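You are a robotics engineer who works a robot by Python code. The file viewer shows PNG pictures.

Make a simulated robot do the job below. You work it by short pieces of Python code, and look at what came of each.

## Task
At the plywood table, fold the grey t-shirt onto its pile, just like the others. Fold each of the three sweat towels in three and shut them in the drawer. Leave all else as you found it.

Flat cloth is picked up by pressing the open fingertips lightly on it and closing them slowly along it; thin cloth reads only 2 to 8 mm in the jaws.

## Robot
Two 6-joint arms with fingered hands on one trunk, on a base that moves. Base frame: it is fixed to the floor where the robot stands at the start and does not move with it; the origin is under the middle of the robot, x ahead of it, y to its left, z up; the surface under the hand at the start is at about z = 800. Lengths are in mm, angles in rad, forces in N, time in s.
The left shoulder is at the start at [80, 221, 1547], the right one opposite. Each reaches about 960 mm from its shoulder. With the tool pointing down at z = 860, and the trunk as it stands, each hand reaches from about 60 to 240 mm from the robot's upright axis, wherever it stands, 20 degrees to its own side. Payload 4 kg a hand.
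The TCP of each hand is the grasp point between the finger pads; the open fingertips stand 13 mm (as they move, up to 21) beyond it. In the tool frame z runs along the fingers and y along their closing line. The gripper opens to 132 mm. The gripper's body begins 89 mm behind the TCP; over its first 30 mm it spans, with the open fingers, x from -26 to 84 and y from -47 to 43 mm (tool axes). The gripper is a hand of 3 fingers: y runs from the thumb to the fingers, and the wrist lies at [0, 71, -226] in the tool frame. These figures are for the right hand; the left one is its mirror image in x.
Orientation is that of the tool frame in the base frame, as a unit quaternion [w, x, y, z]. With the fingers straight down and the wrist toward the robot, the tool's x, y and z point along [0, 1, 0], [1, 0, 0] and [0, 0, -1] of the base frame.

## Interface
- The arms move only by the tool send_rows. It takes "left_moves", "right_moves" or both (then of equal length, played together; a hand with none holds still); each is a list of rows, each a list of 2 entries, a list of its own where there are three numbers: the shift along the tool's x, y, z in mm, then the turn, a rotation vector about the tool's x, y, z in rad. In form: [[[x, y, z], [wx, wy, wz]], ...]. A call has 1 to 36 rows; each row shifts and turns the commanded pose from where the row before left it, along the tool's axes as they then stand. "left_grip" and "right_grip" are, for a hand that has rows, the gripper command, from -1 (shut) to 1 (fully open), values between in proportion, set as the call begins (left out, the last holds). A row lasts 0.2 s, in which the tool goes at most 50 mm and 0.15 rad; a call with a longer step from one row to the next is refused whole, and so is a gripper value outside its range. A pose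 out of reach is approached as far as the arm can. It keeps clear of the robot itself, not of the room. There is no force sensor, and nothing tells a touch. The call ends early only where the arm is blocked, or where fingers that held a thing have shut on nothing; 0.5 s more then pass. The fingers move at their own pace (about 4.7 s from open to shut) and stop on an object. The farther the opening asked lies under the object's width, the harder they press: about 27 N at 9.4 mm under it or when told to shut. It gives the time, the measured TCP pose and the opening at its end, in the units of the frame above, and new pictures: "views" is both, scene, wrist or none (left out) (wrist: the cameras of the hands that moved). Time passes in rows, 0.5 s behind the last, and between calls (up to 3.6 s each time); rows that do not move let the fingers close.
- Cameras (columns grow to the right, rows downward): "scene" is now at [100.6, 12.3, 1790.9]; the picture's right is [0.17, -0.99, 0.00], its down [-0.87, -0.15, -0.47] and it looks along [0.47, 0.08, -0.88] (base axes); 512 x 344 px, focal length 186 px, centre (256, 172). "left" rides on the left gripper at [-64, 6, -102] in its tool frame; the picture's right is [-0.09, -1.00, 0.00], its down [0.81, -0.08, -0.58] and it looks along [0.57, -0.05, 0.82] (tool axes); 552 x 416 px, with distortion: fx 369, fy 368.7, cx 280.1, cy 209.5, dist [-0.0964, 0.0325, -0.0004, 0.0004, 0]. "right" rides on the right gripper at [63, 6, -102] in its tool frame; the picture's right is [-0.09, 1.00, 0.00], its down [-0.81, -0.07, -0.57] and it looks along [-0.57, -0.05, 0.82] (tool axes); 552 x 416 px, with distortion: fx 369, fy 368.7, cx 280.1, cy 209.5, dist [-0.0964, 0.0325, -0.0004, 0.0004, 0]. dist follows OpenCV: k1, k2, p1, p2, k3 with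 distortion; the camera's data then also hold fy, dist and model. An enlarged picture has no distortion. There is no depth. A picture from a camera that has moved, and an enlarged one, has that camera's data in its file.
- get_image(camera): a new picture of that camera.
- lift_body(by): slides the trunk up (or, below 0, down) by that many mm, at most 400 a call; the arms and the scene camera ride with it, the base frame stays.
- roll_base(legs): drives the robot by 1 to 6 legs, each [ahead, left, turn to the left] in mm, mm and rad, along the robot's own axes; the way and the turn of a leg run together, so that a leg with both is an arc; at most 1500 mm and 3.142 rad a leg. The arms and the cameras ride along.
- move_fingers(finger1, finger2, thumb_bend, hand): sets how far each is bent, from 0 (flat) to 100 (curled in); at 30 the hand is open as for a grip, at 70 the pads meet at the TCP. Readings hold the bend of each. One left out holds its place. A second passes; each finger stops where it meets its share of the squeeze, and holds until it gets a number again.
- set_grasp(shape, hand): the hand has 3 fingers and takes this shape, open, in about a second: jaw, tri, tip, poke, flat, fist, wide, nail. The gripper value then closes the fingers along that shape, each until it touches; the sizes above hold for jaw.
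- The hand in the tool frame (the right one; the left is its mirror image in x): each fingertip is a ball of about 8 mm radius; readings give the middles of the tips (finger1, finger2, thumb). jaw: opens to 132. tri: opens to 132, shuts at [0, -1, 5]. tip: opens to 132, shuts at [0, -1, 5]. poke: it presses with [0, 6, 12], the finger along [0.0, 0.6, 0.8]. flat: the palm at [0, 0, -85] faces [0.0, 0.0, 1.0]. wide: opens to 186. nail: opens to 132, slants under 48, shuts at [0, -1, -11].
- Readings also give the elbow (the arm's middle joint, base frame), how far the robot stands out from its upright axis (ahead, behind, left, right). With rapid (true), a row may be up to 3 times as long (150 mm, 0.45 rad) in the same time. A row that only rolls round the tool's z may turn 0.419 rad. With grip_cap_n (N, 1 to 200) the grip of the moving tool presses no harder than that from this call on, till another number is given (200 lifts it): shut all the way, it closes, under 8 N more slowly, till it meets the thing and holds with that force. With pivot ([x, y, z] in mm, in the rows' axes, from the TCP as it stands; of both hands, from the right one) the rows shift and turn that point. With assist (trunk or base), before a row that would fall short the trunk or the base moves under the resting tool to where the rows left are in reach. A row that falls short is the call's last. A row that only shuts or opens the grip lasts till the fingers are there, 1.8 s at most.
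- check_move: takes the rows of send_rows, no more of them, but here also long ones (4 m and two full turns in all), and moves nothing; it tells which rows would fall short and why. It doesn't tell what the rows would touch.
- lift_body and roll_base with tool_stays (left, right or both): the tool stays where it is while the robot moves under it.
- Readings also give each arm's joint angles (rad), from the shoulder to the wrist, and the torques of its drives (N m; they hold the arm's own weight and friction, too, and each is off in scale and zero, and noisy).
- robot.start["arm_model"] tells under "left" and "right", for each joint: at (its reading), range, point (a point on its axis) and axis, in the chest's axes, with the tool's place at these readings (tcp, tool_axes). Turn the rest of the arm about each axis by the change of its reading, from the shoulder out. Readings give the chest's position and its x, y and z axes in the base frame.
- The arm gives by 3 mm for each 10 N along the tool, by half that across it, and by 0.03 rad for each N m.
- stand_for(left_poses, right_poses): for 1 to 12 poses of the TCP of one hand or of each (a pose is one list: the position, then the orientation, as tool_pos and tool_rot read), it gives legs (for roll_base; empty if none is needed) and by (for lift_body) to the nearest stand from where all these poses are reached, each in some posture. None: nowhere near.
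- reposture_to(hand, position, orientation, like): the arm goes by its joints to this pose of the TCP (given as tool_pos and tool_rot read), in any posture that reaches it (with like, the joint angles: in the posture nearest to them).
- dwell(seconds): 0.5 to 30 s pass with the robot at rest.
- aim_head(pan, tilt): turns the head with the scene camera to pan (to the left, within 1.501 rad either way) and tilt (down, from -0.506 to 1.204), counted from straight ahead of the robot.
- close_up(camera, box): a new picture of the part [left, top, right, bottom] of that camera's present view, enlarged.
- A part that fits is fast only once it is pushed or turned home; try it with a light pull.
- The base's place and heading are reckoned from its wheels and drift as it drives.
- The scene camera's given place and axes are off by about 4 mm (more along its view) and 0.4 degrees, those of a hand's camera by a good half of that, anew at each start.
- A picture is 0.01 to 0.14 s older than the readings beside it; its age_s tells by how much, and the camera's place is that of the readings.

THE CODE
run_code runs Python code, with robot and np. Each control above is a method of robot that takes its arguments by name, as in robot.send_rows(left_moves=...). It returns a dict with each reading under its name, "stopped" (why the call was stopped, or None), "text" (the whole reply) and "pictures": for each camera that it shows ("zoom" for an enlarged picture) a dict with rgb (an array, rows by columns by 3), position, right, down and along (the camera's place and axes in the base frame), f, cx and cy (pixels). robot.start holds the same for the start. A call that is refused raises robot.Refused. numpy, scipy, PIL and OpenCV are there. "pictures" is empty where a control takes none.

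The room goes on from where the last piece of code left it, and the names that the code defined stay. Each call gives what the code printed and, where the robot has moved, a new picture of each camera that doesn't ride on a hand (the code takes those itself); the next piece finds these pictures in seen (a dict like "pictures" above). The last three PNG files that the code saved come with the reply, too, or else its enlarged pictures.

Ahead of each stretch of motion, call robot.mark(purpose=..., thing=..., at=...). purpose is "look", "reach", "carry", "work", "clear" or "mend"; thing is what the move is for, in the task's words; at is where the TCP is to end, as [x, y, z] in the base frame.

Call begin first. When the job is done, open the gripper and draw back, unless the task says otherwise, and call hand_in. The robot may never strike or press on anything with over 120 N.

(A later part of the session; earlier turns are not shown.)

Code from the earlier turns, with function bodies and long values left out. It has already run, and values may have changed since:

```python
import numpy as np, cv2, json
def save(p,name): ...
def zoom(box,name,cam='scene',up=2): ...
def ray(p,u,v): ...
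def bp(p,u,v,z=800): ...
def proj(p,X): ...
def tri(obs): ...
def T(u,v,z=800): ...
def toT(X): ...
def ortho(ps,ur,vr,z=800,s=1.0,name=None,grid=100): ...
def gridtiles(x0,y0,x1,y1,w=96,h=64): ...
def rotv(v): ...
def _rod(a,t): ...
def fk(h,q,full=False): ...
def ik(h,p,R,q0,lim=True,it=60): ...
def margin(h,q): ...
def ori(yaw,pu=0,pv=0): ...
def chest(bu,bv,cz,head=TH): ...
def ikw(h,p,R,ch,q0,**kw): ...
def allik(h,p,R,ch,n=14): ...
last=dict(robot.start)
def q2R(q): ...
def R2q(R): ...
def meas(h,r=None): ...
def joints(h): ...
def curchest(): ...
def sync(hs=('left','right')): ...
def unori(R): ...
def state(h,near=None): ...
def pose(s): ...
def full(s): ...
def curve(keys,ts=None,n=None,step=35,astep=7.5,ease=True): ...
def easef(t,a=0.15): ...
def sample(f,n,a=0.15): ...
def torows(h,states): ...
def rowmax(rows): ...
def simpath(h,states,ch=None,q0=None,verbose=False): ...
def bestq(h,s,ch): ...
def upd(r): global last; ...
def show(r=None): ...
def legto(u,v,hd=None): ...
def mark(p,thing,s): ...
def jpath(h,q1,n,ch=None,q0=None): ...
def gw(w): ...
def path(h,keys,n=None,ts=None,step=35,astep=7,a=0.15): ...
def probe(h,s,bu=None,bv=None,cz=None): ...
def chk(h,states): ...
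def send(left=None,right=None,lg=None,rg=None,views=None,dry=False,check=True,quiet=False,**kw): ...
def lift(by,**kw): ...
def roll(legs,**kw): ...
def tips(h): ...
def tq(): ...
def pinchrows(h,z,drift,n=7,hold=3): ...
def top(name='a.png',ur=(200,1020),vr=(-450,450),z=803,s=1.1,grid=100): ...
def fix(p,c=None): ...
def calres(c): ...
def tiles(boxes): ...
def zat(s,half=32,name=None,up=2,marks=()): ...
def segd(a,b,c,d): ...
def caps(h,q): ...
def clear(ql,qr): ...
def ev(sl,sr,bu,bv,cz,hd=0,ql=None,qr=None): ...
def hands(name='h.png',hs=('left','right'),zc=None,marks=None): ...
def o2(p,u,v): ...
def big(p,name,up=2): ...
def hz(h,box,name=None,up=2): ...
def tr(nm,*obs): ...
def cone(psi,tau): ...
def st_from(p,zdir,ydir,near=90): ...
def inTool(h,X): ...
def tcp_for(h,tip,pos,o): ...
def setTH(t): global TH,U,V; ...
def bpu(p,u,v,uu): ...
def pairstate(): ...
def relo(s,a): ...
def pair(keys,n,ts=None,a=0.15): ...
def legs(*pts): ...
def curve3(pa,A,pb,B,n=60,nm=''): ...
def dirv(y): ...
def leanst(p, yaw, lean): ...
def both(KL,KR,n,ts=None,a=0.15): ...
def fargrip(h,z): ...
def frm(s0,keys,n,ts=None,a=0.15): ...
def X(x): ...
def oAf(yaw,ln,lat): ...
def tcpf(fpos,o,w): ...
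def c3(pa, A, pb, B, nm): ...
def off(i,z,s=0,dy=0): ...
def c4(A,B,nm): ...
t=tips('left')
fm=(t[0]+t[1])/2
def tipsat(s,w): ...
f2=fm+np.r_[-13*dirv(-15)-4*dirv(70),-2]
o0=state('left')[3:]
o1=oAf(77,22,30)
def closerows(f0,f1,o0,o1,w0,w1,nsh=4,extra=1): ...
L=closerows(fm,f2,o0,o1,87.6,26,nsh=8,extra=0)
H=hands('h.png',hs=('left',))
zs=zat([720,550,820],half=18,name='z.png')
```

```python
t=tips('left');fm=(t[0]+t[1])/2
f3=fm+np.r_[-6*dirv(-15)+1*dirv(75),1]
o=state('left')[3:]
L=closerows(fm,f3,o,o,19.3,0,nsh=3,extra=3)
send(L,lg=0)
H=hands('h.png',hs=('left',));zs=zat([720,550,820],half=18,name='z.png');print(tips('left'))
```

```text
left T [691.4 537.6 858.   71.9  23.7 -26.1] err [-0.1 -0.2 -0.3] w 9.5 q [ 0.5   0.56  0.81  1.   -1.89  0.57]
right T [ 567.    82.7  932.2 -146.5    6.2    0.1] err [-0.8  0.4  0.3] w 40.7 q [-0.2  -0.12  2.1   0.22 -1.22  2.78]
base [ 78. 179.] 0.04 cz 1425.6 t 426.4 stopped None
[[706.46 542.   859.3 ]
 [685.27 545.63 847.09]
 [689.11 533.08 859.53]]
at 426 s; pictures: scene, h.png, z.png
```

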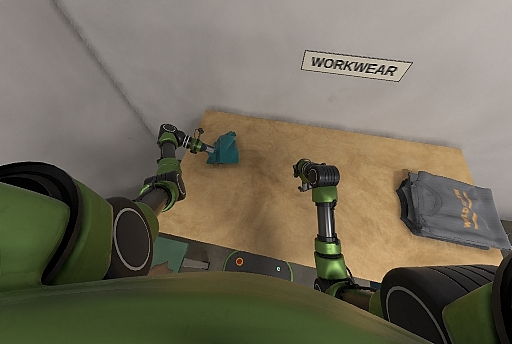

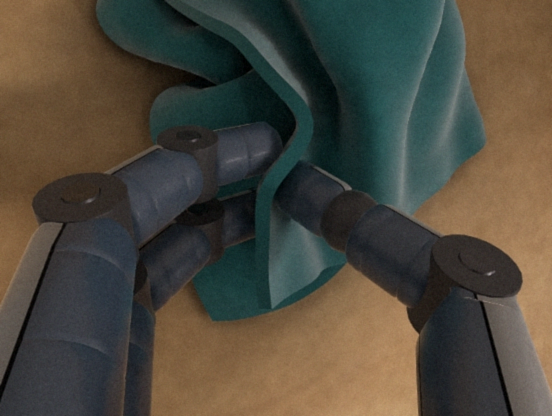

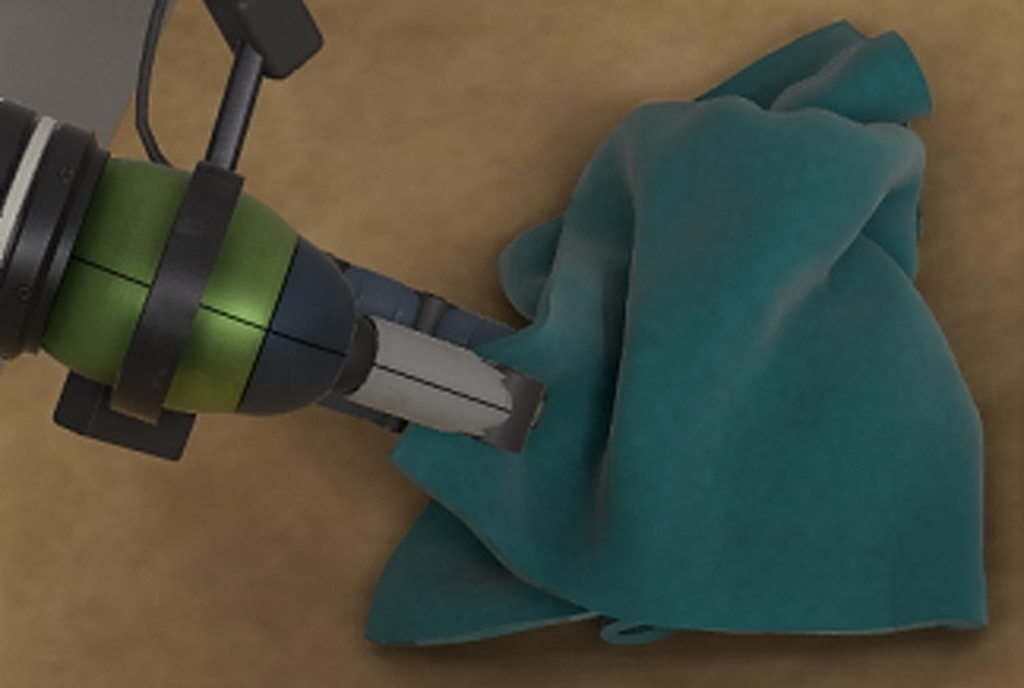

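```python
r=robot.get_image(camera='left');print({k:v for k,v in r.items() if k not in('pictures','text')})
z=hz('left',[200,90,380,320],'zl.png',up=2)
print({k:last[k] for k in last if k.startswith('left') and ('fing' in k or 'open' in k or 'bend' in k)})
```

```text
{'stopped': None, 'taken': ''}
{'left_bend': [70.0, 71.0, 79.0], 'left_fingertips': [[-12.5, 9.1, 2.9], [12.2, 7.9, 3.1], [0.3, -5.3, -0.2]]}
at 426 s; pictures: zl.png
```

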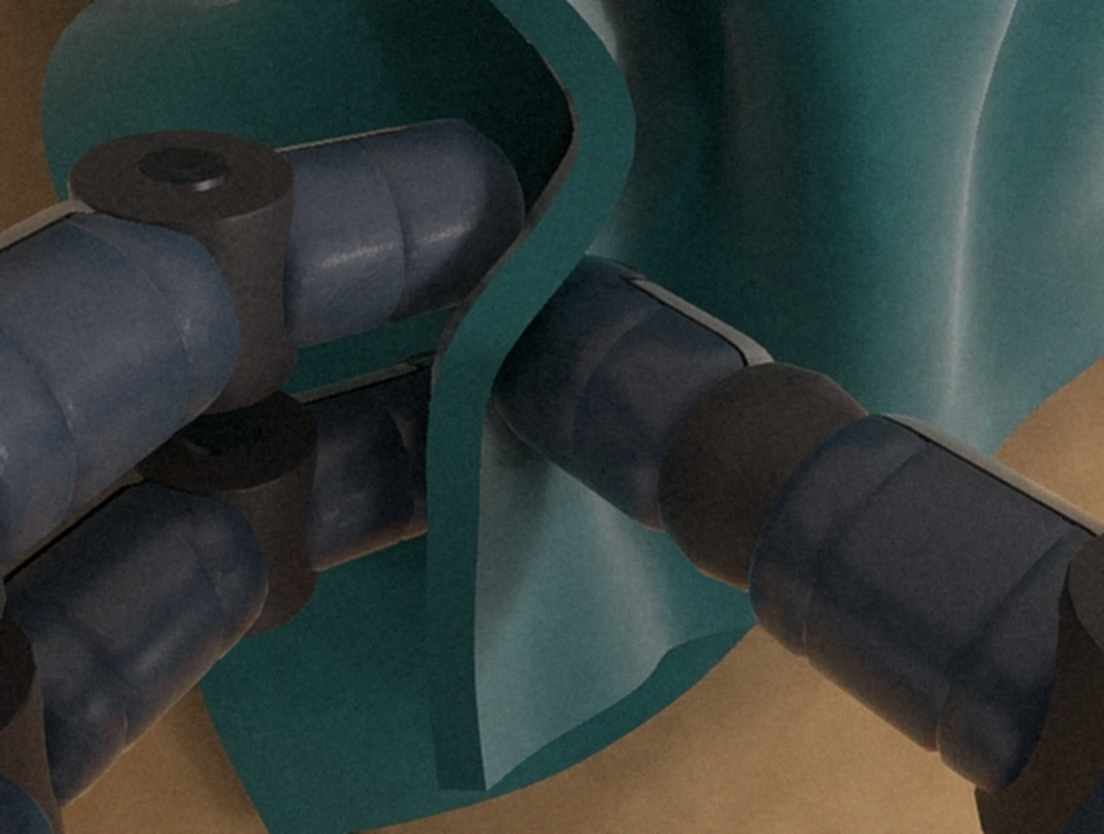

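```python
for s in ([760,290,1290,25,62,-8],[760,290,1290,25,72,-8],[760,300,1320,25,76,-8],[830,280,1260,15,62,-6],[830,280,1260,15,54,-6],[435,280,885,15,25,-6],[640,290,832,15,0,-6],[640,290,832,25,10,-10]):
    L=path('left',[s],n=20);r=simpath('left',L);q=r['q'];print(s,round(ikw('left',*pose(full(s)),curchest(),q)[1],4),margin('left',q).round(2),r['err'])
for s in ([830,40,1260,-150,54,14],[830,40,1260,-20,58,6]):
    L=path('right',[s],n=20);r=simpath('right',L);q=r['q'];print(s,margin('right',q).round(2),r['err'])
```

```text
[760, 290, 1290, 25, 62, -8] 0.2056 [1.7  1.49 0.55 2.43 0.   2.3 ] 0.2056
[760, 290, 1290, 25, 72, -8] 0.0001 [1.69 1.6  0.47 2.51 0.02 2.39] 0.0001
[760, 300, 1320, 25, 76, -8] 0.0002 [1.71 1.57 0.44 2.5  0.03 2.41] 0.0002
[830, 280, 1260, 15, 62, -6] 0.032 [1.66 1.41 0.84 2.64 0.   2.56] 0.032
[830, 280, 1260, 15, 54, -6] 0.1887 [1.67 1.33 0.94 2.59 0.   2.52] 0.1887
[435, 280, 885, 15, 25, -6] 0.0001 [1.51 0.86 0.42 2.5  0.02 2.37] 0.0435
[640, 290, 832, 15, 0, -6] 0.1186 [1.69 1.61 0.88 2.48 0.   2.56] 0.1186
[640, 290, 832, 25, 10, -10] 0.0 [1.73 1.54 1.15 2.35 0.01 2.44] 0.0002
[830, 40, 1260, -150, 54, 14] [1.82 1.59 0.6  2.27 1.17 0.47] 0.0002
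[830, 40, 1260, -20, 58, 6] [1.86 1.42 0.78 2.5  0.   2.49] 0.1713
at 426 s; pictures: none, as the robot has not moved
```

```python
c0,Rc=curchest();qL=np.array([-0.04,0.58,1.81,0.72,-1.7,0.94])
for dz in (0,60,105):
  print('dz',dz)
  for p,tl in (([760,300,1300],66),([830,280,1265],60),([600,280,1000],44),([435,280,885],32),([540,285,916],22),([640,290,832],10)):
    out=[]
    for yaw,pv in ((25,-6),(40,-10),(55,-14)):
        q,e=ikw('left',*pose(np.r_[p,yaw,tl,pv]),(c0+[0,0,dz],Rc),qL);out.append(round(margin('left',q).min(),2) if e<.002 else -round(e,2))
    print('  ',p,tl,[float(x) for x in out])
```

```text
dz 0
   [760, 300, 1300] 66 [-0.17, 0.02, 0.21]
   [830, 280, 1265] 60 [-0.01, 0.12, 0.28]
   [600, 280, 1000] 44 [0.08, 0.21, 0.35]
   [435, 280, 885] 32 [0.24, 0.36, 0.4]
   [540, 285, 916] 22 [-0.13, 0.02, 0.16]
   [640, 290, 832] 10 [0.01, 0.1, 0.21]
dz 60
   [760, 300, 1300] 66 [0.0, 0.14, 0.31]
   [830, 280, 1265] 60 [0.1, 0.23, 0.37]
   [600, 280, 1000] 44 [0.25, 0.36, 0.48]
   [435, 280, 885] 32 [0.4, 0.5, 0.58]
   [540, 285, 916] 22 [0.05, 0.16, 0.28]
   [640, 290, 832] 10 [0.2, 0.26, 0.35]
dz 105
   [760, 300, 1300] 66 [0.11, 0.24, 0.39]
   [830, 280, 1265] 60 [0.2, 0.31, 0.45]
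   [600, 280, 1000] 44 [0.37, 0.48, 0.58]
   [435, 280, 885] 32 [0.52, 0.61, 0.67]
   [540, 285, 916] 22 [0.17, 0.27, 0.37]
   [640, 290, 832] 10 [0.37, 0.42, 0.48]
at 426 s; pictures: none, as the robot has not moved
```

```python
KL=[[695,520,950,68,32,-22],[725,420,1130,56,54,-14],[760,310,1285,45,70,-10]]
L=path('left',KL,n=22)
send(L,dry=True)
mark('work','teal sweat towel',KL[-1])
send(L)
H=hands('h.png');zs=zat([760,300,1080],half=66,name='z.png')
```

```text
left 22 rows max [27.12  0.07] {'q': array([-0.07,  0.53,  2.09,  0.64, -1.85,  0.9 ]), 'margin': array([1.37, 1.47, 0.47, 1.79, 0.04, 2.1 ]), 'err': np.float64(0.0001), 'elbow': 1082, 'dq': np.float64(0.15)}
every row is in reach
left T [ 760.   308.7 1284.4   44.9   70.1  -10. ] err [-0.  -1.3 -0.6] w 7.8 q [-0.08  0.52  2.11  0.64 -1.85  0.91]
right T [ 567.    81.9  932.1 -146.5    6.2    0.1] err [-0.7 -0.4  0.2] w 40.7 q [-0.2  -0.12  2.1   0.22 -1.22  2.78]
base [ 78. 179.] 0.04 cz 1425.6 t 431.8 stopped None
at 432 s; pictures: scene, h.png, z.png
```

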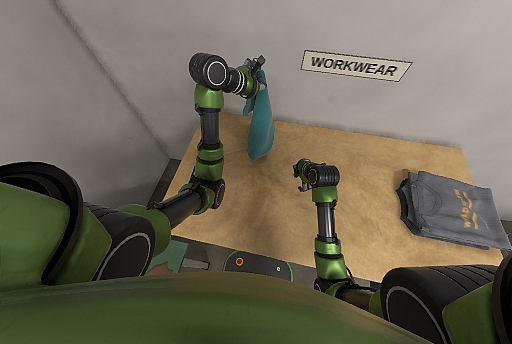

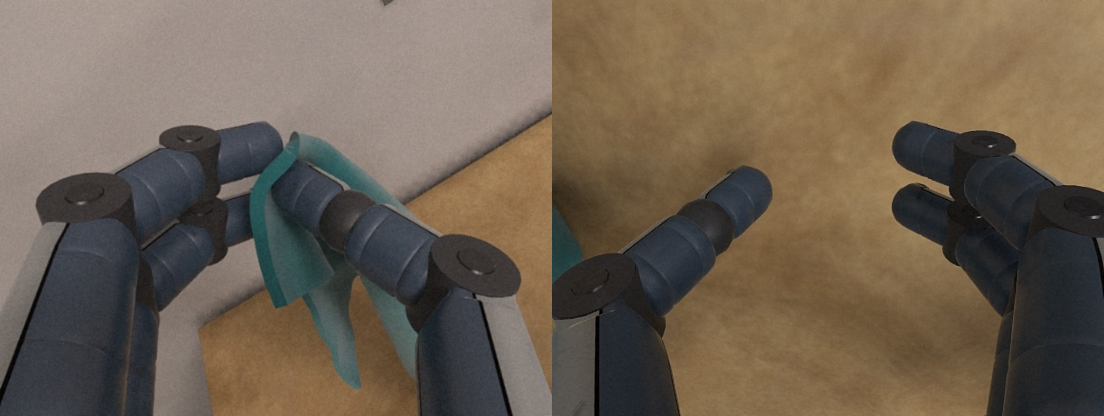

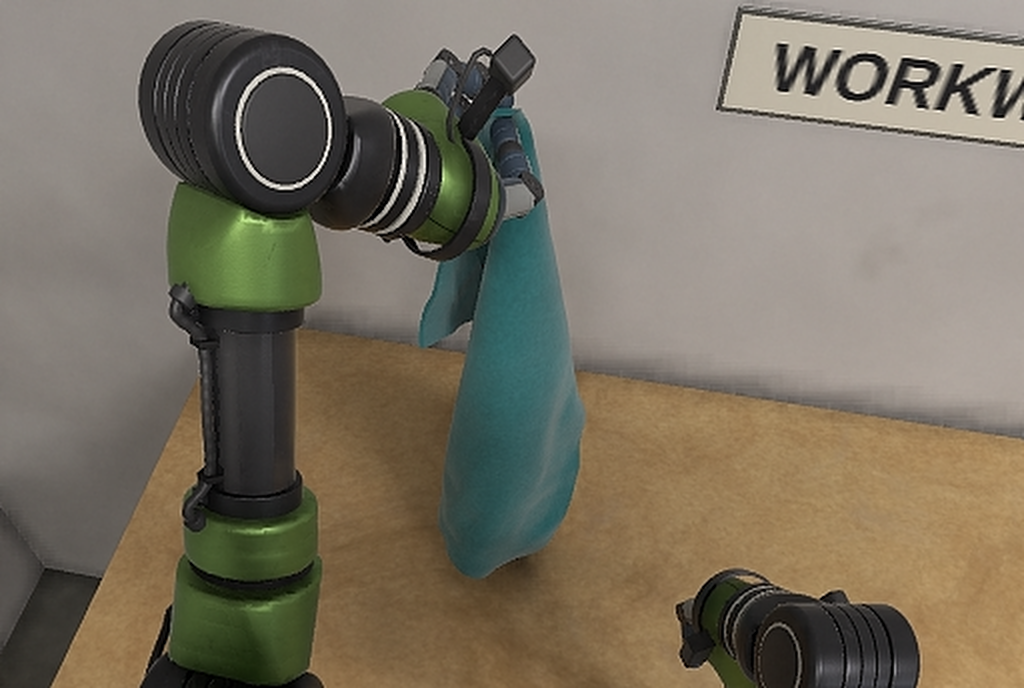

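```python
C2=tr('C2',o2(zs,421,346),(H['left'],358,388));print(np.linalg.norm(C2-state('left')[:3]))
z1=hz('left',[240,110,480,416],'zl.png',up=2)
z2=zat([770,320,1060],half=34,name='z.png')
```

```text
C2 [ 736.1  365.  1102.3] [1.8 0.6] [-3.8  1.8]
192.2705231424176
at 437 s; pictures: zl.png, z.png
```

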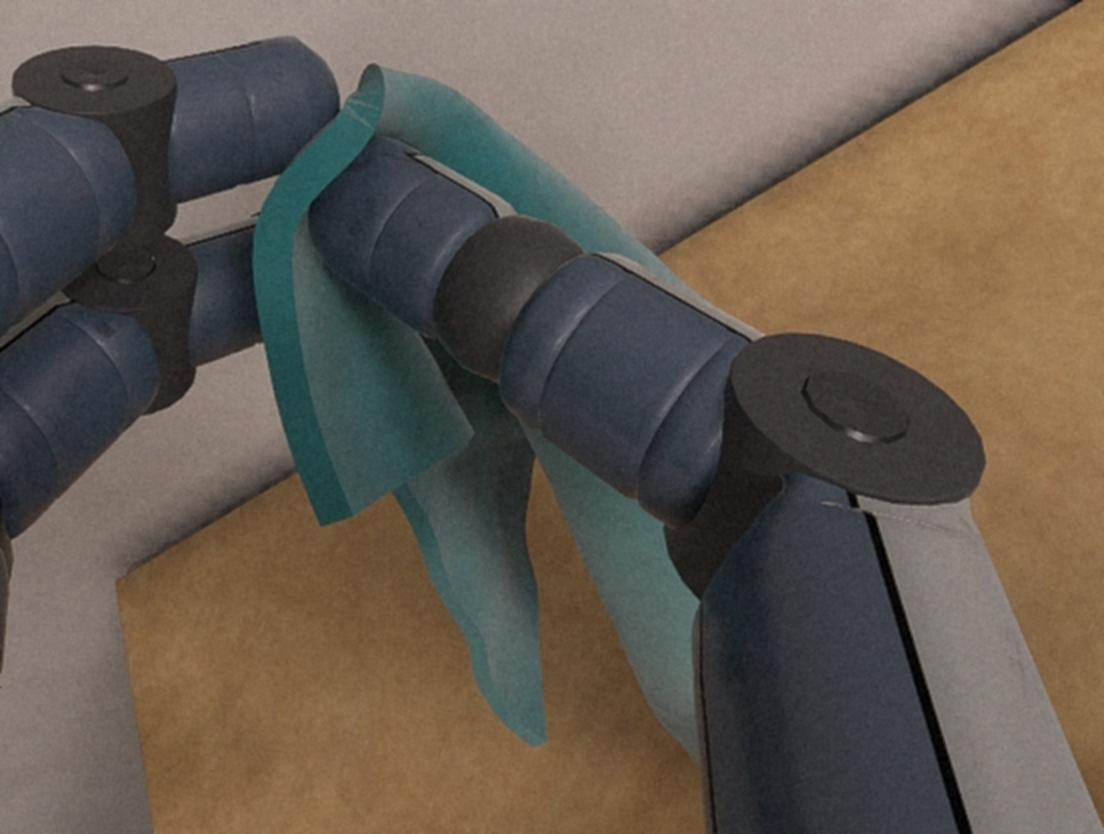

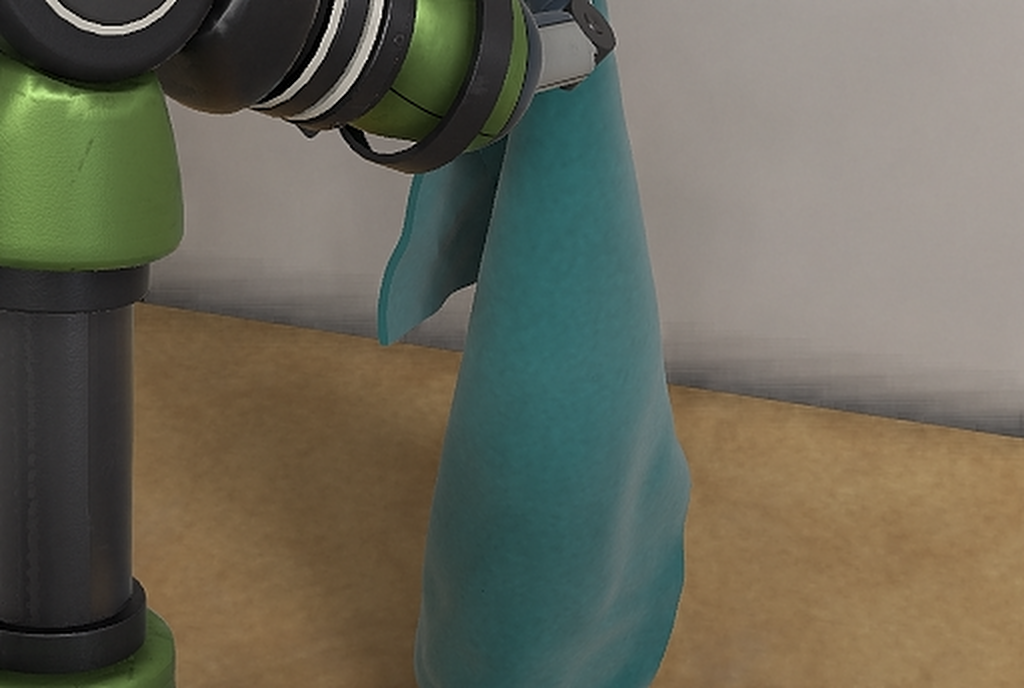

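```python
C2=tr('C2',o2(z2,385,345),o2(z1,541,745));print(np.linalg.norm(C2-state('left')[:3]))
H=hands('h.png');zs=zat([760,300,1040],half=60,name='z.png')
curve3(z1,[(400,490),(435,560),(470,640),(480,690),(541,745),(535,590),(528,500)],z2,[(418,175),(405,235),(385,275),(380,310),(385,345),(420,322),(450,292),(475,283)],nm='edge')
print(toT(H['left']['position']),toT(zs['position']))
```

```text
C2 [ 736.2  363.5 1099.3] [0.5 0.1] [-0.7  0.3]
194.6685293202673
edge (400, 490) [ 809.1  366.6 1120.9] 0.0 [416. 185.]
edge (435, 560) [ 786.5  365.5 1117.6] 0.0 [407. 227.]
edge (470, 640) [ 775.   376.4 1080.1] 0.3 [380. 310.]
edge (480, 690) [ 744.7  361.4 1136.4] 0.0 [391. 263.]
edge (541, 745) [ 735.8  362.4 1101.3] 0.3 [388. 343.]
edge (535, 590) [ 775.5  348.8 1090.4] 0.2 [441. 301.]
edge (528, 500) [ 809.9  343.2 1069.1] 1.0 [470. 285.]
[ 677.65  287.39 1370.4 ] [ 174.36  196.79 1675.64]
at 437 s; pictures: h.png, z.png
```

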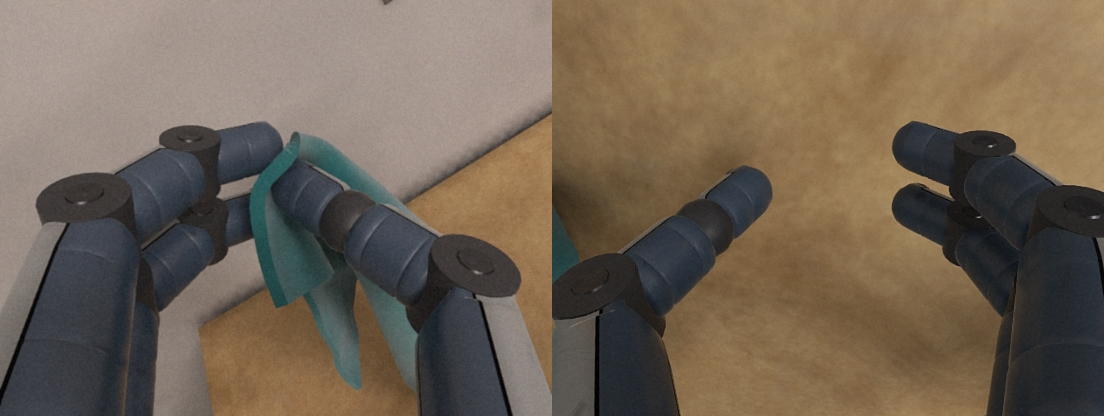

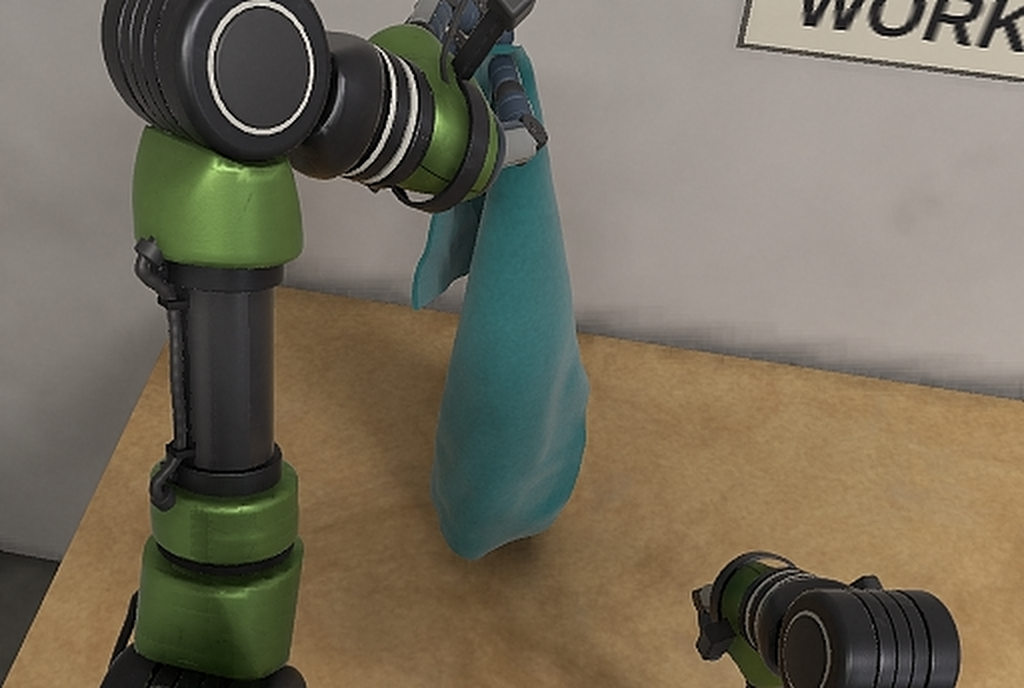

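```python
from scipy.spatial.transform import Rotation as Rot
def Taz(s):
    R=pose(full(s))[1];R=np.stack([toT(R[:,i]) for i in range(3)],1)
    D=-0.46*R[:,0]+0.89*R[:,2];D/=np.linalg.norm(D);ax=np.cross(D,[0,0,-1.]);an=np.arccos(-D[2])
    n=Rot.from_rotvec(ax/np.linalg.norm(ax)*an).apply(-R[:,1]);return np.degrees(np.arctan2(n[1],n[0]))
s0=state('left');print(Taz(s0))
for fin in ([760,300,1285,-140,52,-10],[760,300,1285,-150,50,-25],[740,300,1285,-160,46,-35],[740,300,1285,-170,50,-25],[740,300,1285,-120,60,-30]):
    KL=[[770,308,1275,0,84,-12],[765,304,1278,-65,74,-18],fin]
    L=path('left',KL,n=30,ts=[0,50,115,200]);r=simpath('left',L)
    ta=np.degrees(np.unwrap(np.radians([Taz(s0)]+[Taz(s) for s in L])))
    print(fin,round(ta[-1]-ta[0]),r,np.round(rowmax(torows('left',L)[0]),2))
```

```text
-148.69446100982404
[760, 300, 1285, -140, 52, -10] -163 {'q': array([-0.34,  0.48,  2.11, -0.66, -1.27, -2.14]), 'margin': array([1.52, 1.58, 0.44, 2.11, 0.16, 0.86]), 'err': np.float64(0.0002), 'elbow': 1101, 'dq': np.float64(0.13)} [2.83 0.13]
[760, 300, 1285, -150, 50, -25] -174 {'q': array([-0.2 ,  0.45,  2.15, -0.29, -1.19, -2.22]), 'margin': array([1.56, 1.58, 0.41, 2.21, 0.16, 0.78]), 'err': np.float64(0.0002), 'elbow': 1101, 'dq': np.float64(0.14)} [2.83 0.13]
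[740, 300, 1285, -160, 46, -35] -184 {'q': array([-0.11,  0.41,  2.2 ,  0.01, -1.15, -2.35]), 'margin': array([1.56, 1.55, 0.36, 2.22, 0.16, 0.65]), 'err': np.float64(0.0002), 'elbow': 1096, 'dq': np.float64(0.15)} [3.01 0.14]
[740, 300, 1285, -170, 50, -25] -190 {'q': array([-0.16,  0.37,  2.22, -0.06, -1.03, -2.6 ]), 'margin': array([1.55, 1.52, 0.34, 2.19, 0.16, 0.41]), 'err': np.float64(0.0002), 'elbow': 1090, 'dq': np.float64(0.19)} [3.01 0.17]
[740, 300, 1285, -120, 60, -30] -150 {'q': array([-0.24,  0.39,  2.23, -0.45, -1.36, -1.65]), 'margin': array([1.56, 1.54, 0.34, 2.22, 0.16, 1.36]), 'err': np.float64(0.0002), 'elbow': 1093, 'dq': np.float64(0.13)} [3.01 0.14]
at 437 s; pictures: none, as the robot has not moved
```

```python
KL=[[770,308,1300,0,85,-14],[762,304,1310,-65,74,-22],[745,300,1315,-160,46,-35]]
KR=[[650,90,1020,-140,14,22],[715,115,1130,-128,16,42]]
L=path('left',KL,n=30,ts=[0,50,115,205]);R=path('right',KR,n=30)
send(L,R,dry=True)
rl,rr=simpath('left',L),simpath('right',R);print(clear(rl['q'],rr['q']))
```

```text
left 30 rows max [3.27 0.14] {'q': array([-0.11,  0.49,  2.19,  0.01, -1.23, -2.35]), 'margin': array([1.59, 1.62, 0.36, 2.22, 0.15, 0.65]), 'err': np.float64(0.0002), 'elbow': 1109, 'dq': np.float64(0.14)}
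right 30 rows max [9.99 0.04] {'q': array([ 0.12,  0.32,  1.85,  1.2 , -1.25,  2.47]), 'margin': array([1.67, 1.05, 0.48, 1.67, 0.76, 0.22]), 'err': np.float64(0.0002), 'elbow': 1049, 'dq': np.float64(0.05)}
every row is in reach
198.54778496693817
at 437 s; pictures: scene
```

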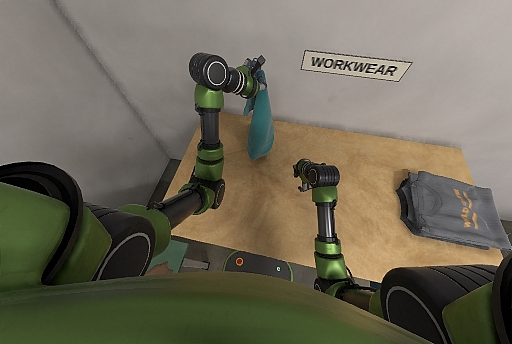

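```python
mark('work','teal sweat towel',KL[-1])
send(L,R,rg=56)
H=hands('h.png');zs=zat([750,270,1090],half=60,name='z.png')
```

```text
left T [ 743.8  299.2 1315.2 -160.1   46.1  -35. ] err [-1.2 -0.8  0.2] w 7.3 q [-0.11  0.48  2.22  0.01 -1.24 -2.35]
right T [ 714.4  114.6 1129.9 -128.2   16.3   41.9] err [-0.6 -0.4 -0.1] w 55.9 q [ 0.12  0.3   1.88  1.2  -1.25  2.47]
base [ 78. 179.] 0.04 cz 1425.6 t 444.3 stopped None
at 445 s; pictures: scene, h.png, z.png
```

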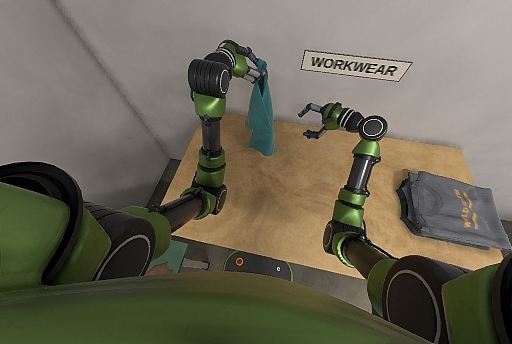

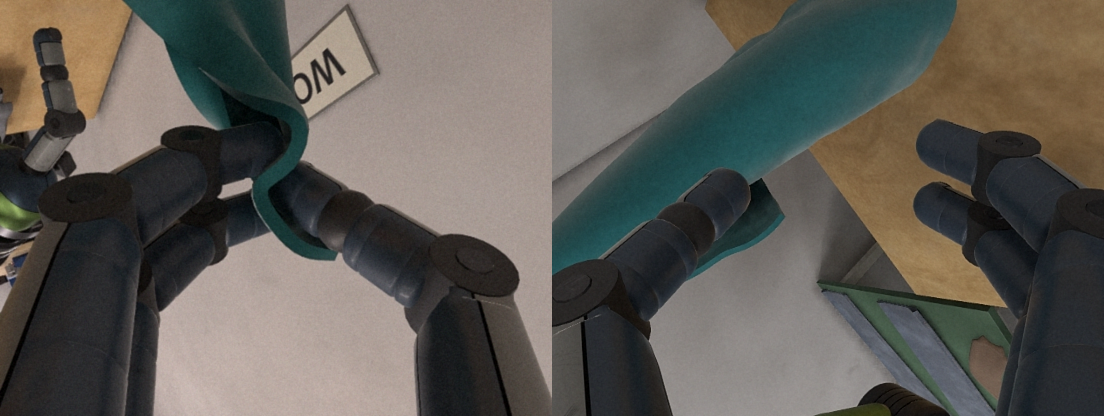

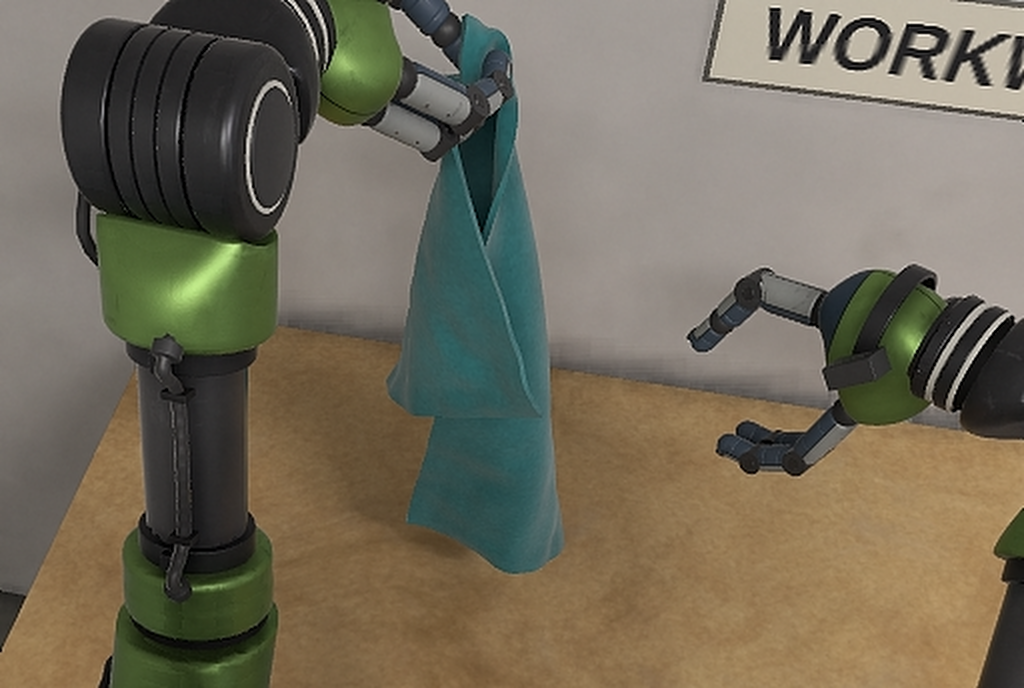

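```python
zr=hz('right',[90,130,290,310],'zr.png',up=2)
z2=zat([700,280,1090],half=26,name='z.png')
H=hands(None or 'h.png')
print(toT(H['right']['position']))
```

```text
[ 736.74   10.18 1185.8 ]
at 450 s; pictures: zr.png, z.png, h.png
```

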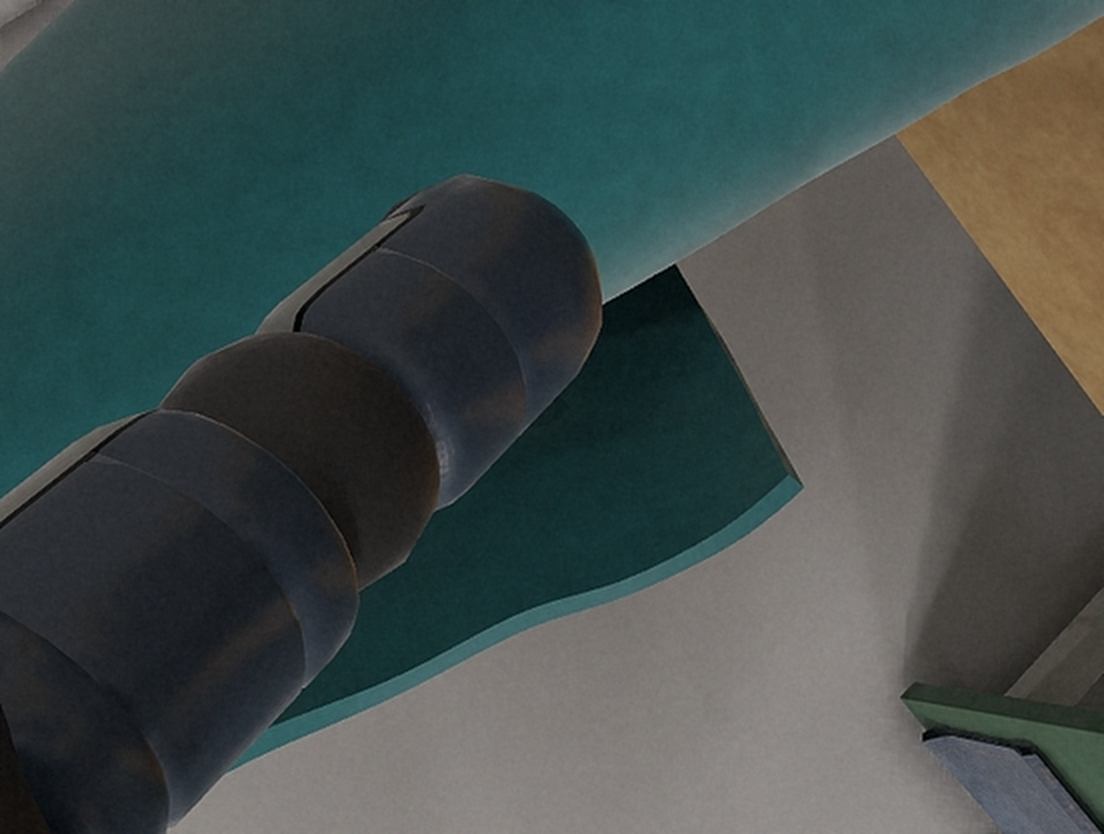

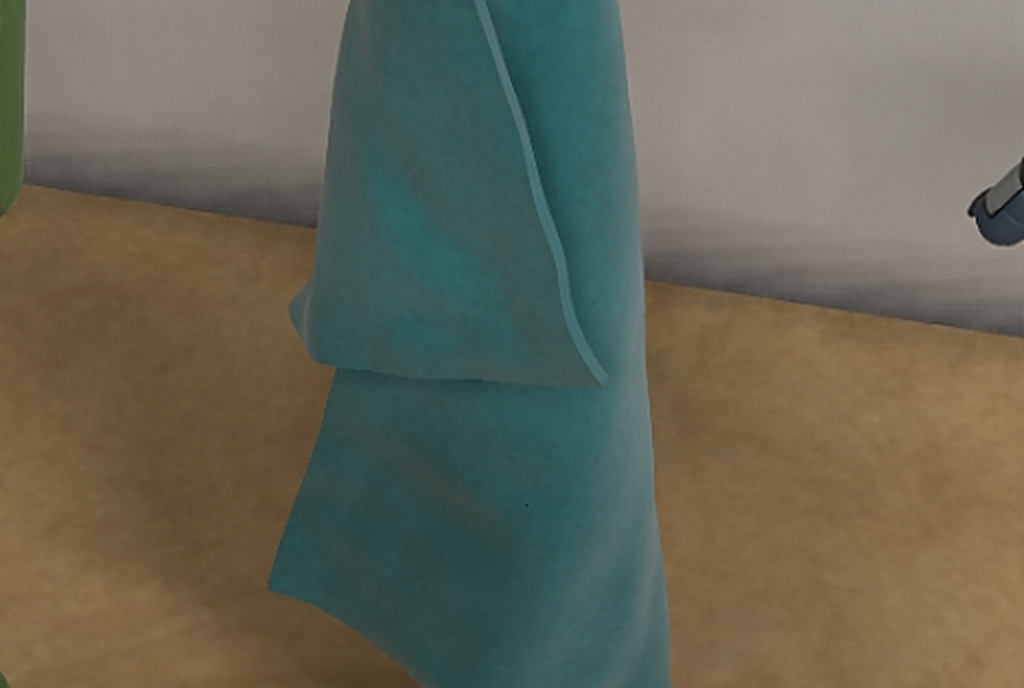

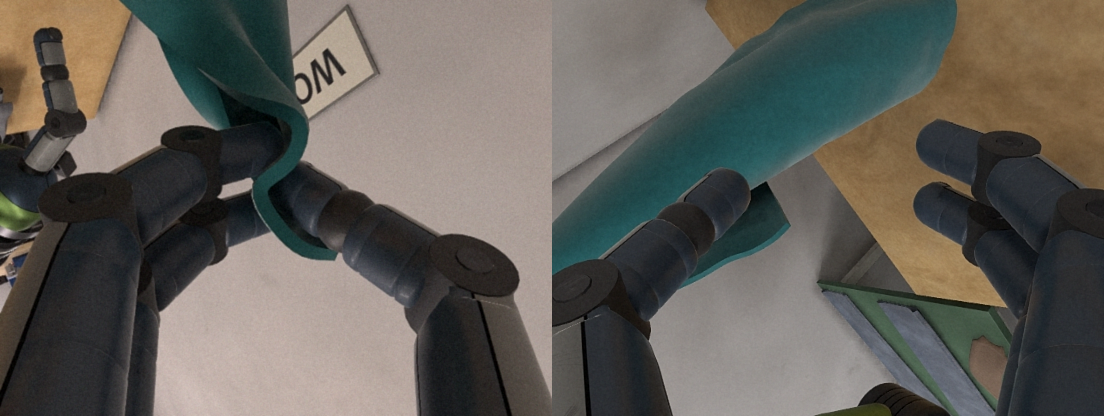

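```python
zr=hz('right',[90,130,290,310],'zr.png',up=2)
z2=zat([700,280,1090],half=26,name='z.png')
C2=tr('C2',o2(z2,605,381),o2(zr,798,480));print(np.linalg.norm(C2-state('left')[:3]))
curve3(zr,[(720,545),(620,590),(530,620),(400,690),(280,740)],z2,[(605,381),(585,350),(566,310),(560,265),(540,200),(520,120),(480,0)],nm='short')
curve3(zr,[(760,410),(720,335),(680,268)],z2,[(603,386),(520,384),(420,378),(335,367),(310,357)],nm='long')
for z in (1060,1090,1120):
    print('body',z,[toT(bp(*o2(z2,*p),z)).round() for p in [(648,380),(640,250)]],[toT(bp(*o2(zr,*p),z)).round() for p in [(680,262),(890,138)]])
```

```text
C2 [ 683.1  244.5 1108.6] [1.  4.7] [-9.4 -0.7]
222.4707474410031
short (720, 545) [ 681.   248.9 1121.2] 1.3 [594. 364.]
short (620, 590) [ 684.1  257.1 1134.7] 1.6 [571. 322.]
short (530, 620) [ 689.3  261.6 1147. ] 0.3 [561. 275.]
short (400, 690) [ 693.4  268.7 1166.7] 1.5 [543. 209.]
short (280, 740) [ 698.6  274.8 1182.9] 1.4 [527. 150.]
long (760, 410) [ 690.7  255.8 1100.2] 0.4 [573. 385.]
long (720, 335) [ 699.2  291.8 1084.7] 0.2 [463. 381.]
long (680, 268) [ 709.9  326.8 1069.8] 0.1 [363. 371.]
body 1060 [array([ 734.,  236., 1060.]), array([ 791.,  248., 1060.])] [array([ 709.,  351., 1060.]), array([ 712.,  242., 1060.])]
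body 1090 [array([ 707.,  234., 1090.]), array([ 761.,  246., 1090.])] [array([ 715.,  270., 1090.]), array([ 718.,  186., 1090.])]
body 1120 [array([ 679.,  232., 1120.]), array([ 731.,  243., 1120.])] [array([ 722.,  189., 1120.]), array([ 724.,  131., 1120.])]
at 450 s; pictures: zr.png, z.png
```

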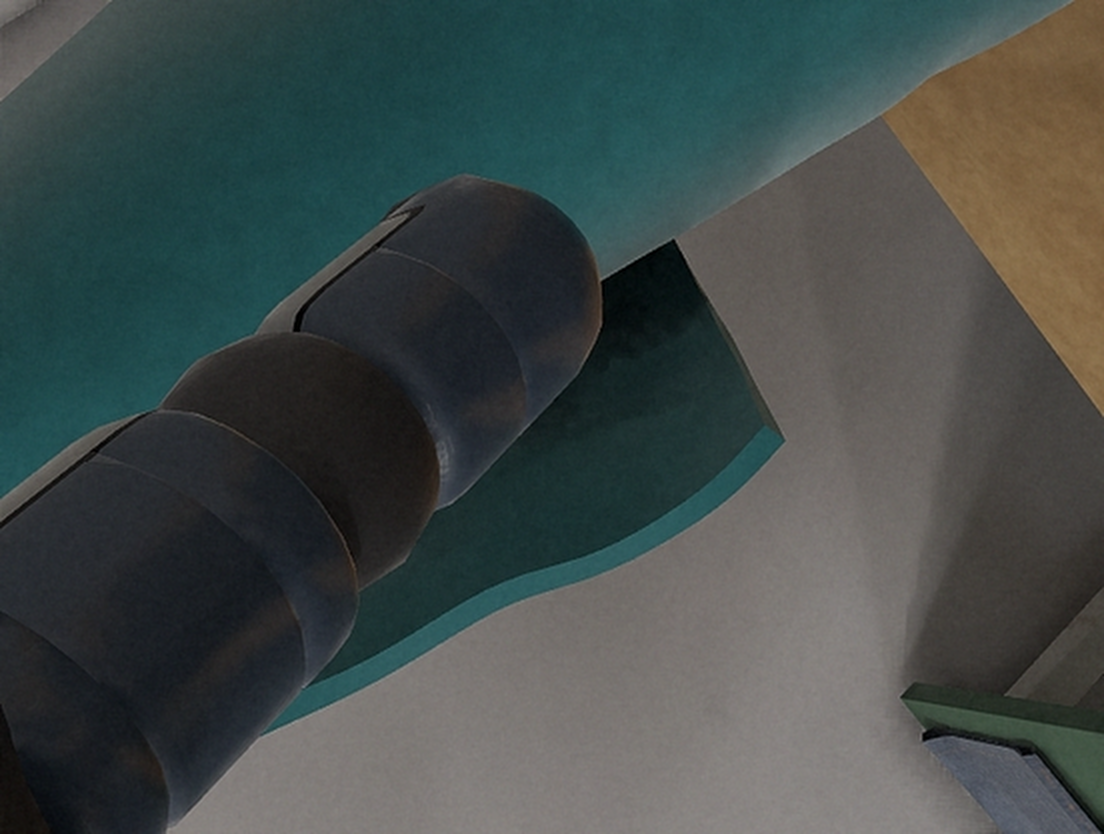

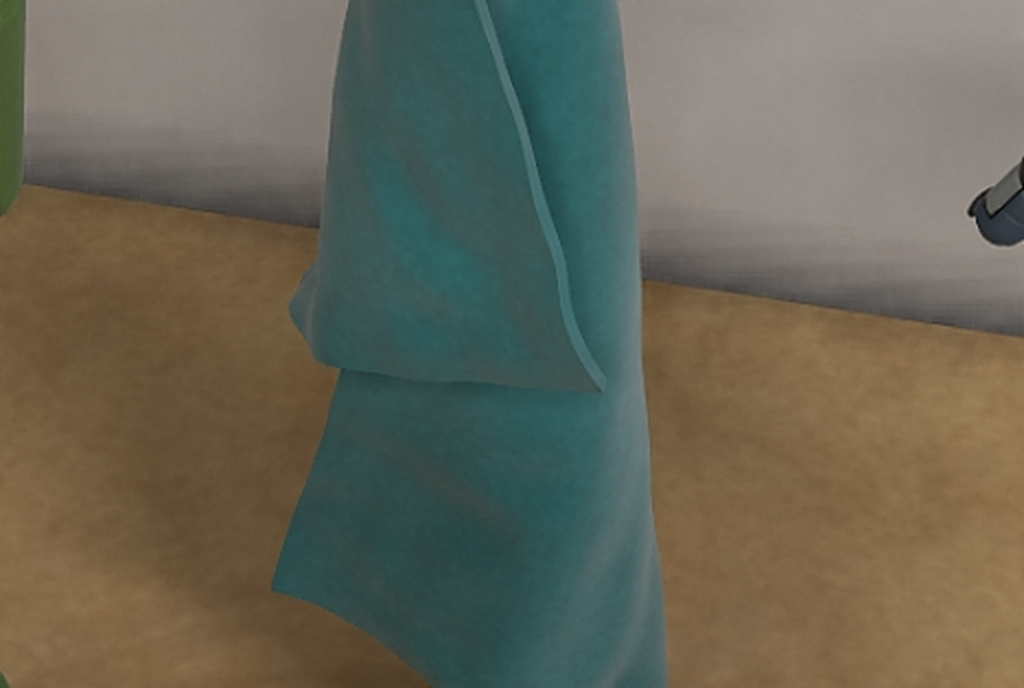

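```python
C2=np.array([684.,245,1107]);es=np.array([.17,.37,.91]);el=np.array([.28,.88,-.39]);nn=np.cross(es,el);nn/=np.linalg.norm(nn);print(nn)
G2=C2+19*es+20*el
def tcpt(tpos,o,w):
    R=ori(*np.radians(o));return np.r_[np.array(tpos,float)-toT(R@np.array([0,-w/2-8,4.])),o]
for zd in ([.28,.88,-.39],[.2,.8,-.55],[.35,.75,-.55],[.1,.85,-.5]):
  for dn in (0.3,0.5,0.7):
    o=st_from([0,0,0],zd,nn+[0,0,-dn],near=-140)[3:];s=tcpt(G2-11*nn,o,30)
    r=simpath('right',path('right',[s],n=8));print(zd,dn,s.round(),r['err'],r['q'],r['margin'].min().round(2),round(clear(joints('left'),r['q'])))
```

```text
[-0.95  0.32  0.05]
[0.28, 0.88, -0.39] 0.3 [ 680.  267. 1113. -185.   20.   64.] 0.9583 [-0.22  0.18  1.96  0.44 -0.8   3.  ] 0.0 148
[0.28, 0.88, -0.39] 0.5 [ 681.  266. 1109. -175.   20.   64.] 0.6574 [-0.22  0.13  1.93  0.61 -0.66  3.  ] 0.0 155
[0.28, 0.88, -0.39] 0.7 [ 682.  264. 1107. -167.   20.   64.] 0.333 [-0.22  0.11  1.89  0.83 -0.58  3.  ] 0.0 159
[0.2, 0.8, -0.55] 0.3 [ 680.  266. 1115. -185.   14.   55.] 0.9727 [-0.24  0.29  1.95  0.32 -1.06  3.  ] 0.0 124
[0.2, 0.8, -0.55] 0.5 [ 680.  264. 1112. -176.   14.   55.] 0.7577 [-0.23  0.24  1.95  0.44 -0.95  3.  ] 0.0 131
[0.2, 0.8, -0.55] 0.7 [ 681.  262. 1110. -167.   14.   55.] 0.5307 [-0.22  0.21  1.93  0.58 -0.86  3.  ] 0.0 136
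[0.35, 0.75, -0.55] 0.3 [ 680.  269. 1113. -190.   24.   51.] 1.1189 [-0.32  0.25  2.03  0.08 -1.01  3.  ] 0.0 111
[0.35, 0.75, -0.55] 0.5 [ 681.  267. 1110. -181.   24.   51.] 0.9287 [-0.31  0.2   2.03  0.18 -0.87  3.  ] 0.0 120
[0.35, 0.75, -0.55] 0.7 [ 681.  265. 1108. -174.   24.   51.] 0.7228 [-0.29  0.16  2.01  0.3  -0.77  3.  ] 0.0 128
[0.1, 0.85, -0.5] 0.3 [ 680.  264. 1116. -180.    7.   59.] 0.8565 [-0.19  0.3   1.88  0.53 -1.05  3.  ] 0.0 139
[0.1, 0.85, -0.5] 0.5 [ 681.  262. 1112. -170.    7.   59.] 0.6094 [-0.18  0.26  1.87  0.67 -0.95  3.  ] 0.0 144
[0.1, 0.85, -0.5] 0.7 [ 682.  260. 1110. -162.    7.   59.] 0.3558 [-0.17  0.23  1.85  0.83 -0.88  3.  ] 0.0 147
at 450 s; pictures: none, as the robot has not moved
```

```python
sLb=[748,300,1314,-124,58,-30];print(Taz(state('left')),Taz(sLb))
nn2=np.array([-.97,-.23,.05]);el2=np.array([-.23,.89,-.39])
for o in ([-146,0,40],[-142,-5,45],[-146,-8,42],[-140,0,50]):
    s=tcpt([725,246,1116],o,32);r=simpath('right',path('right',[s],n=8));R_=ori(*np.radians(o))
    print(o,s.round(),r['err'],r['q'],r['margin'].min().round(2),round(clear(simpath('left',path('left',[sLb],n=6))['q'],r['q'])),toT(R_[:,1]).round(2),round(np.degrees(np.arccos(toT(R_[:,1])@nn2))))
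```

```text
27.462884410876363 57.79027798439556
[-146, 0, 40] [ 705.  233. 1110. -146.    0.   40.] 0.0846 [-0.15  0.41  1.75  0.77 -1.21  3.  ] 0.0 116 [-0.83 -0.43 -0.36] 28
[-142, -5, 45] [ 706.  232. 1110. -142.   -5.   45.] 0.0064 [-0.11  0.43  1.67  0.94 -1.22  3.  ] 0.0 128 [-0.81 -0.46 -0.37] 30
[-146, -8, 42] [ 705.  232. 1113. -146.   -8.   42.] 0.1306 [-0.12  0.48  1.66  0.85 -1.29  3.  ] 0.0 123 [-0.85 -0.46 -0.27] 24
[-140, 0, 50] [ 707.  233. 1107. -140.    0.   50.] 0.0002 [-0.09  0.37  1.69  1.06 -1.1   2.88] 0.12 138 [-0.77 -0.41 -0.49] 36
at 450 s; pictures: none, as the robot has not moved
```

```python
oR=np.array([-138.,0,45])
sR=tcpt([736,190,1136],oR,32);print(sR)
L=path('left',[sLb],n=10);R=path('right',[sR],n=10)
send(L,R,dry=True)
mark('reach','teal sweat towel',sR)
send(L,R,rg=32)
zr=hz('right',[120,40,420,300],'zr.png',up=2)
zr=hz('right',[120,40,420,300],'zr.png',up=2)
z2=zat([720,240,1110],half=26,name='z.png');print(tips('right'))
```

```text
[ 718.16  175.82 1127.47 -138.      0.     45.  ]
left 10 rows max [0.37 0.07] {'q': array([-0.23,  0.48,  2.21, -0.42, -1.41, -1.75]), 'margin': array([1.64, 1.63, 0.35, 2.44, 0.6 , 0.68]), 'err': np.float64(0.0003), 'elbow': 1110, 'dq': np.float64(0.07)}
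right 10 rows max [7.17 0.04] {'q': array([ 0.01,  0.43,  1.71,  1.05, -1.27,  2.86]), 'margin': array([1.75, 1.47, 0.72, 1.67, 0.74, 0.14]), 'err': np.float64(0.0001), 'elbow': 1082, 'dq': np.float64(0.05)}
every row is in reach
left T [ 746.5  299.9 1313.7 -124.1   57.9  -30.1] err [-1.5 -0.1 -0.3] w 7.1 q [-0.24  0.47  2.23 -0.43 -1.43 -1.76]
right T [ 717.5  175.9 1127.5 -137.9    0.1   45.2] err [-0.7  0.1  0. ] w 31.5 q [ 0.01  0.42  1.73  1.05 -1.27  2.87]
base [ 78. 179.] 0.04 cz 1425.6 t 452.2 stopped None
[[ 707.83  161.72 1106.82]
 [ 691.87  175.04 1118.66]
 [ 735.74  190.98 1136.37]]
at 454 s; pictures: scene, zr.png, z.png
```

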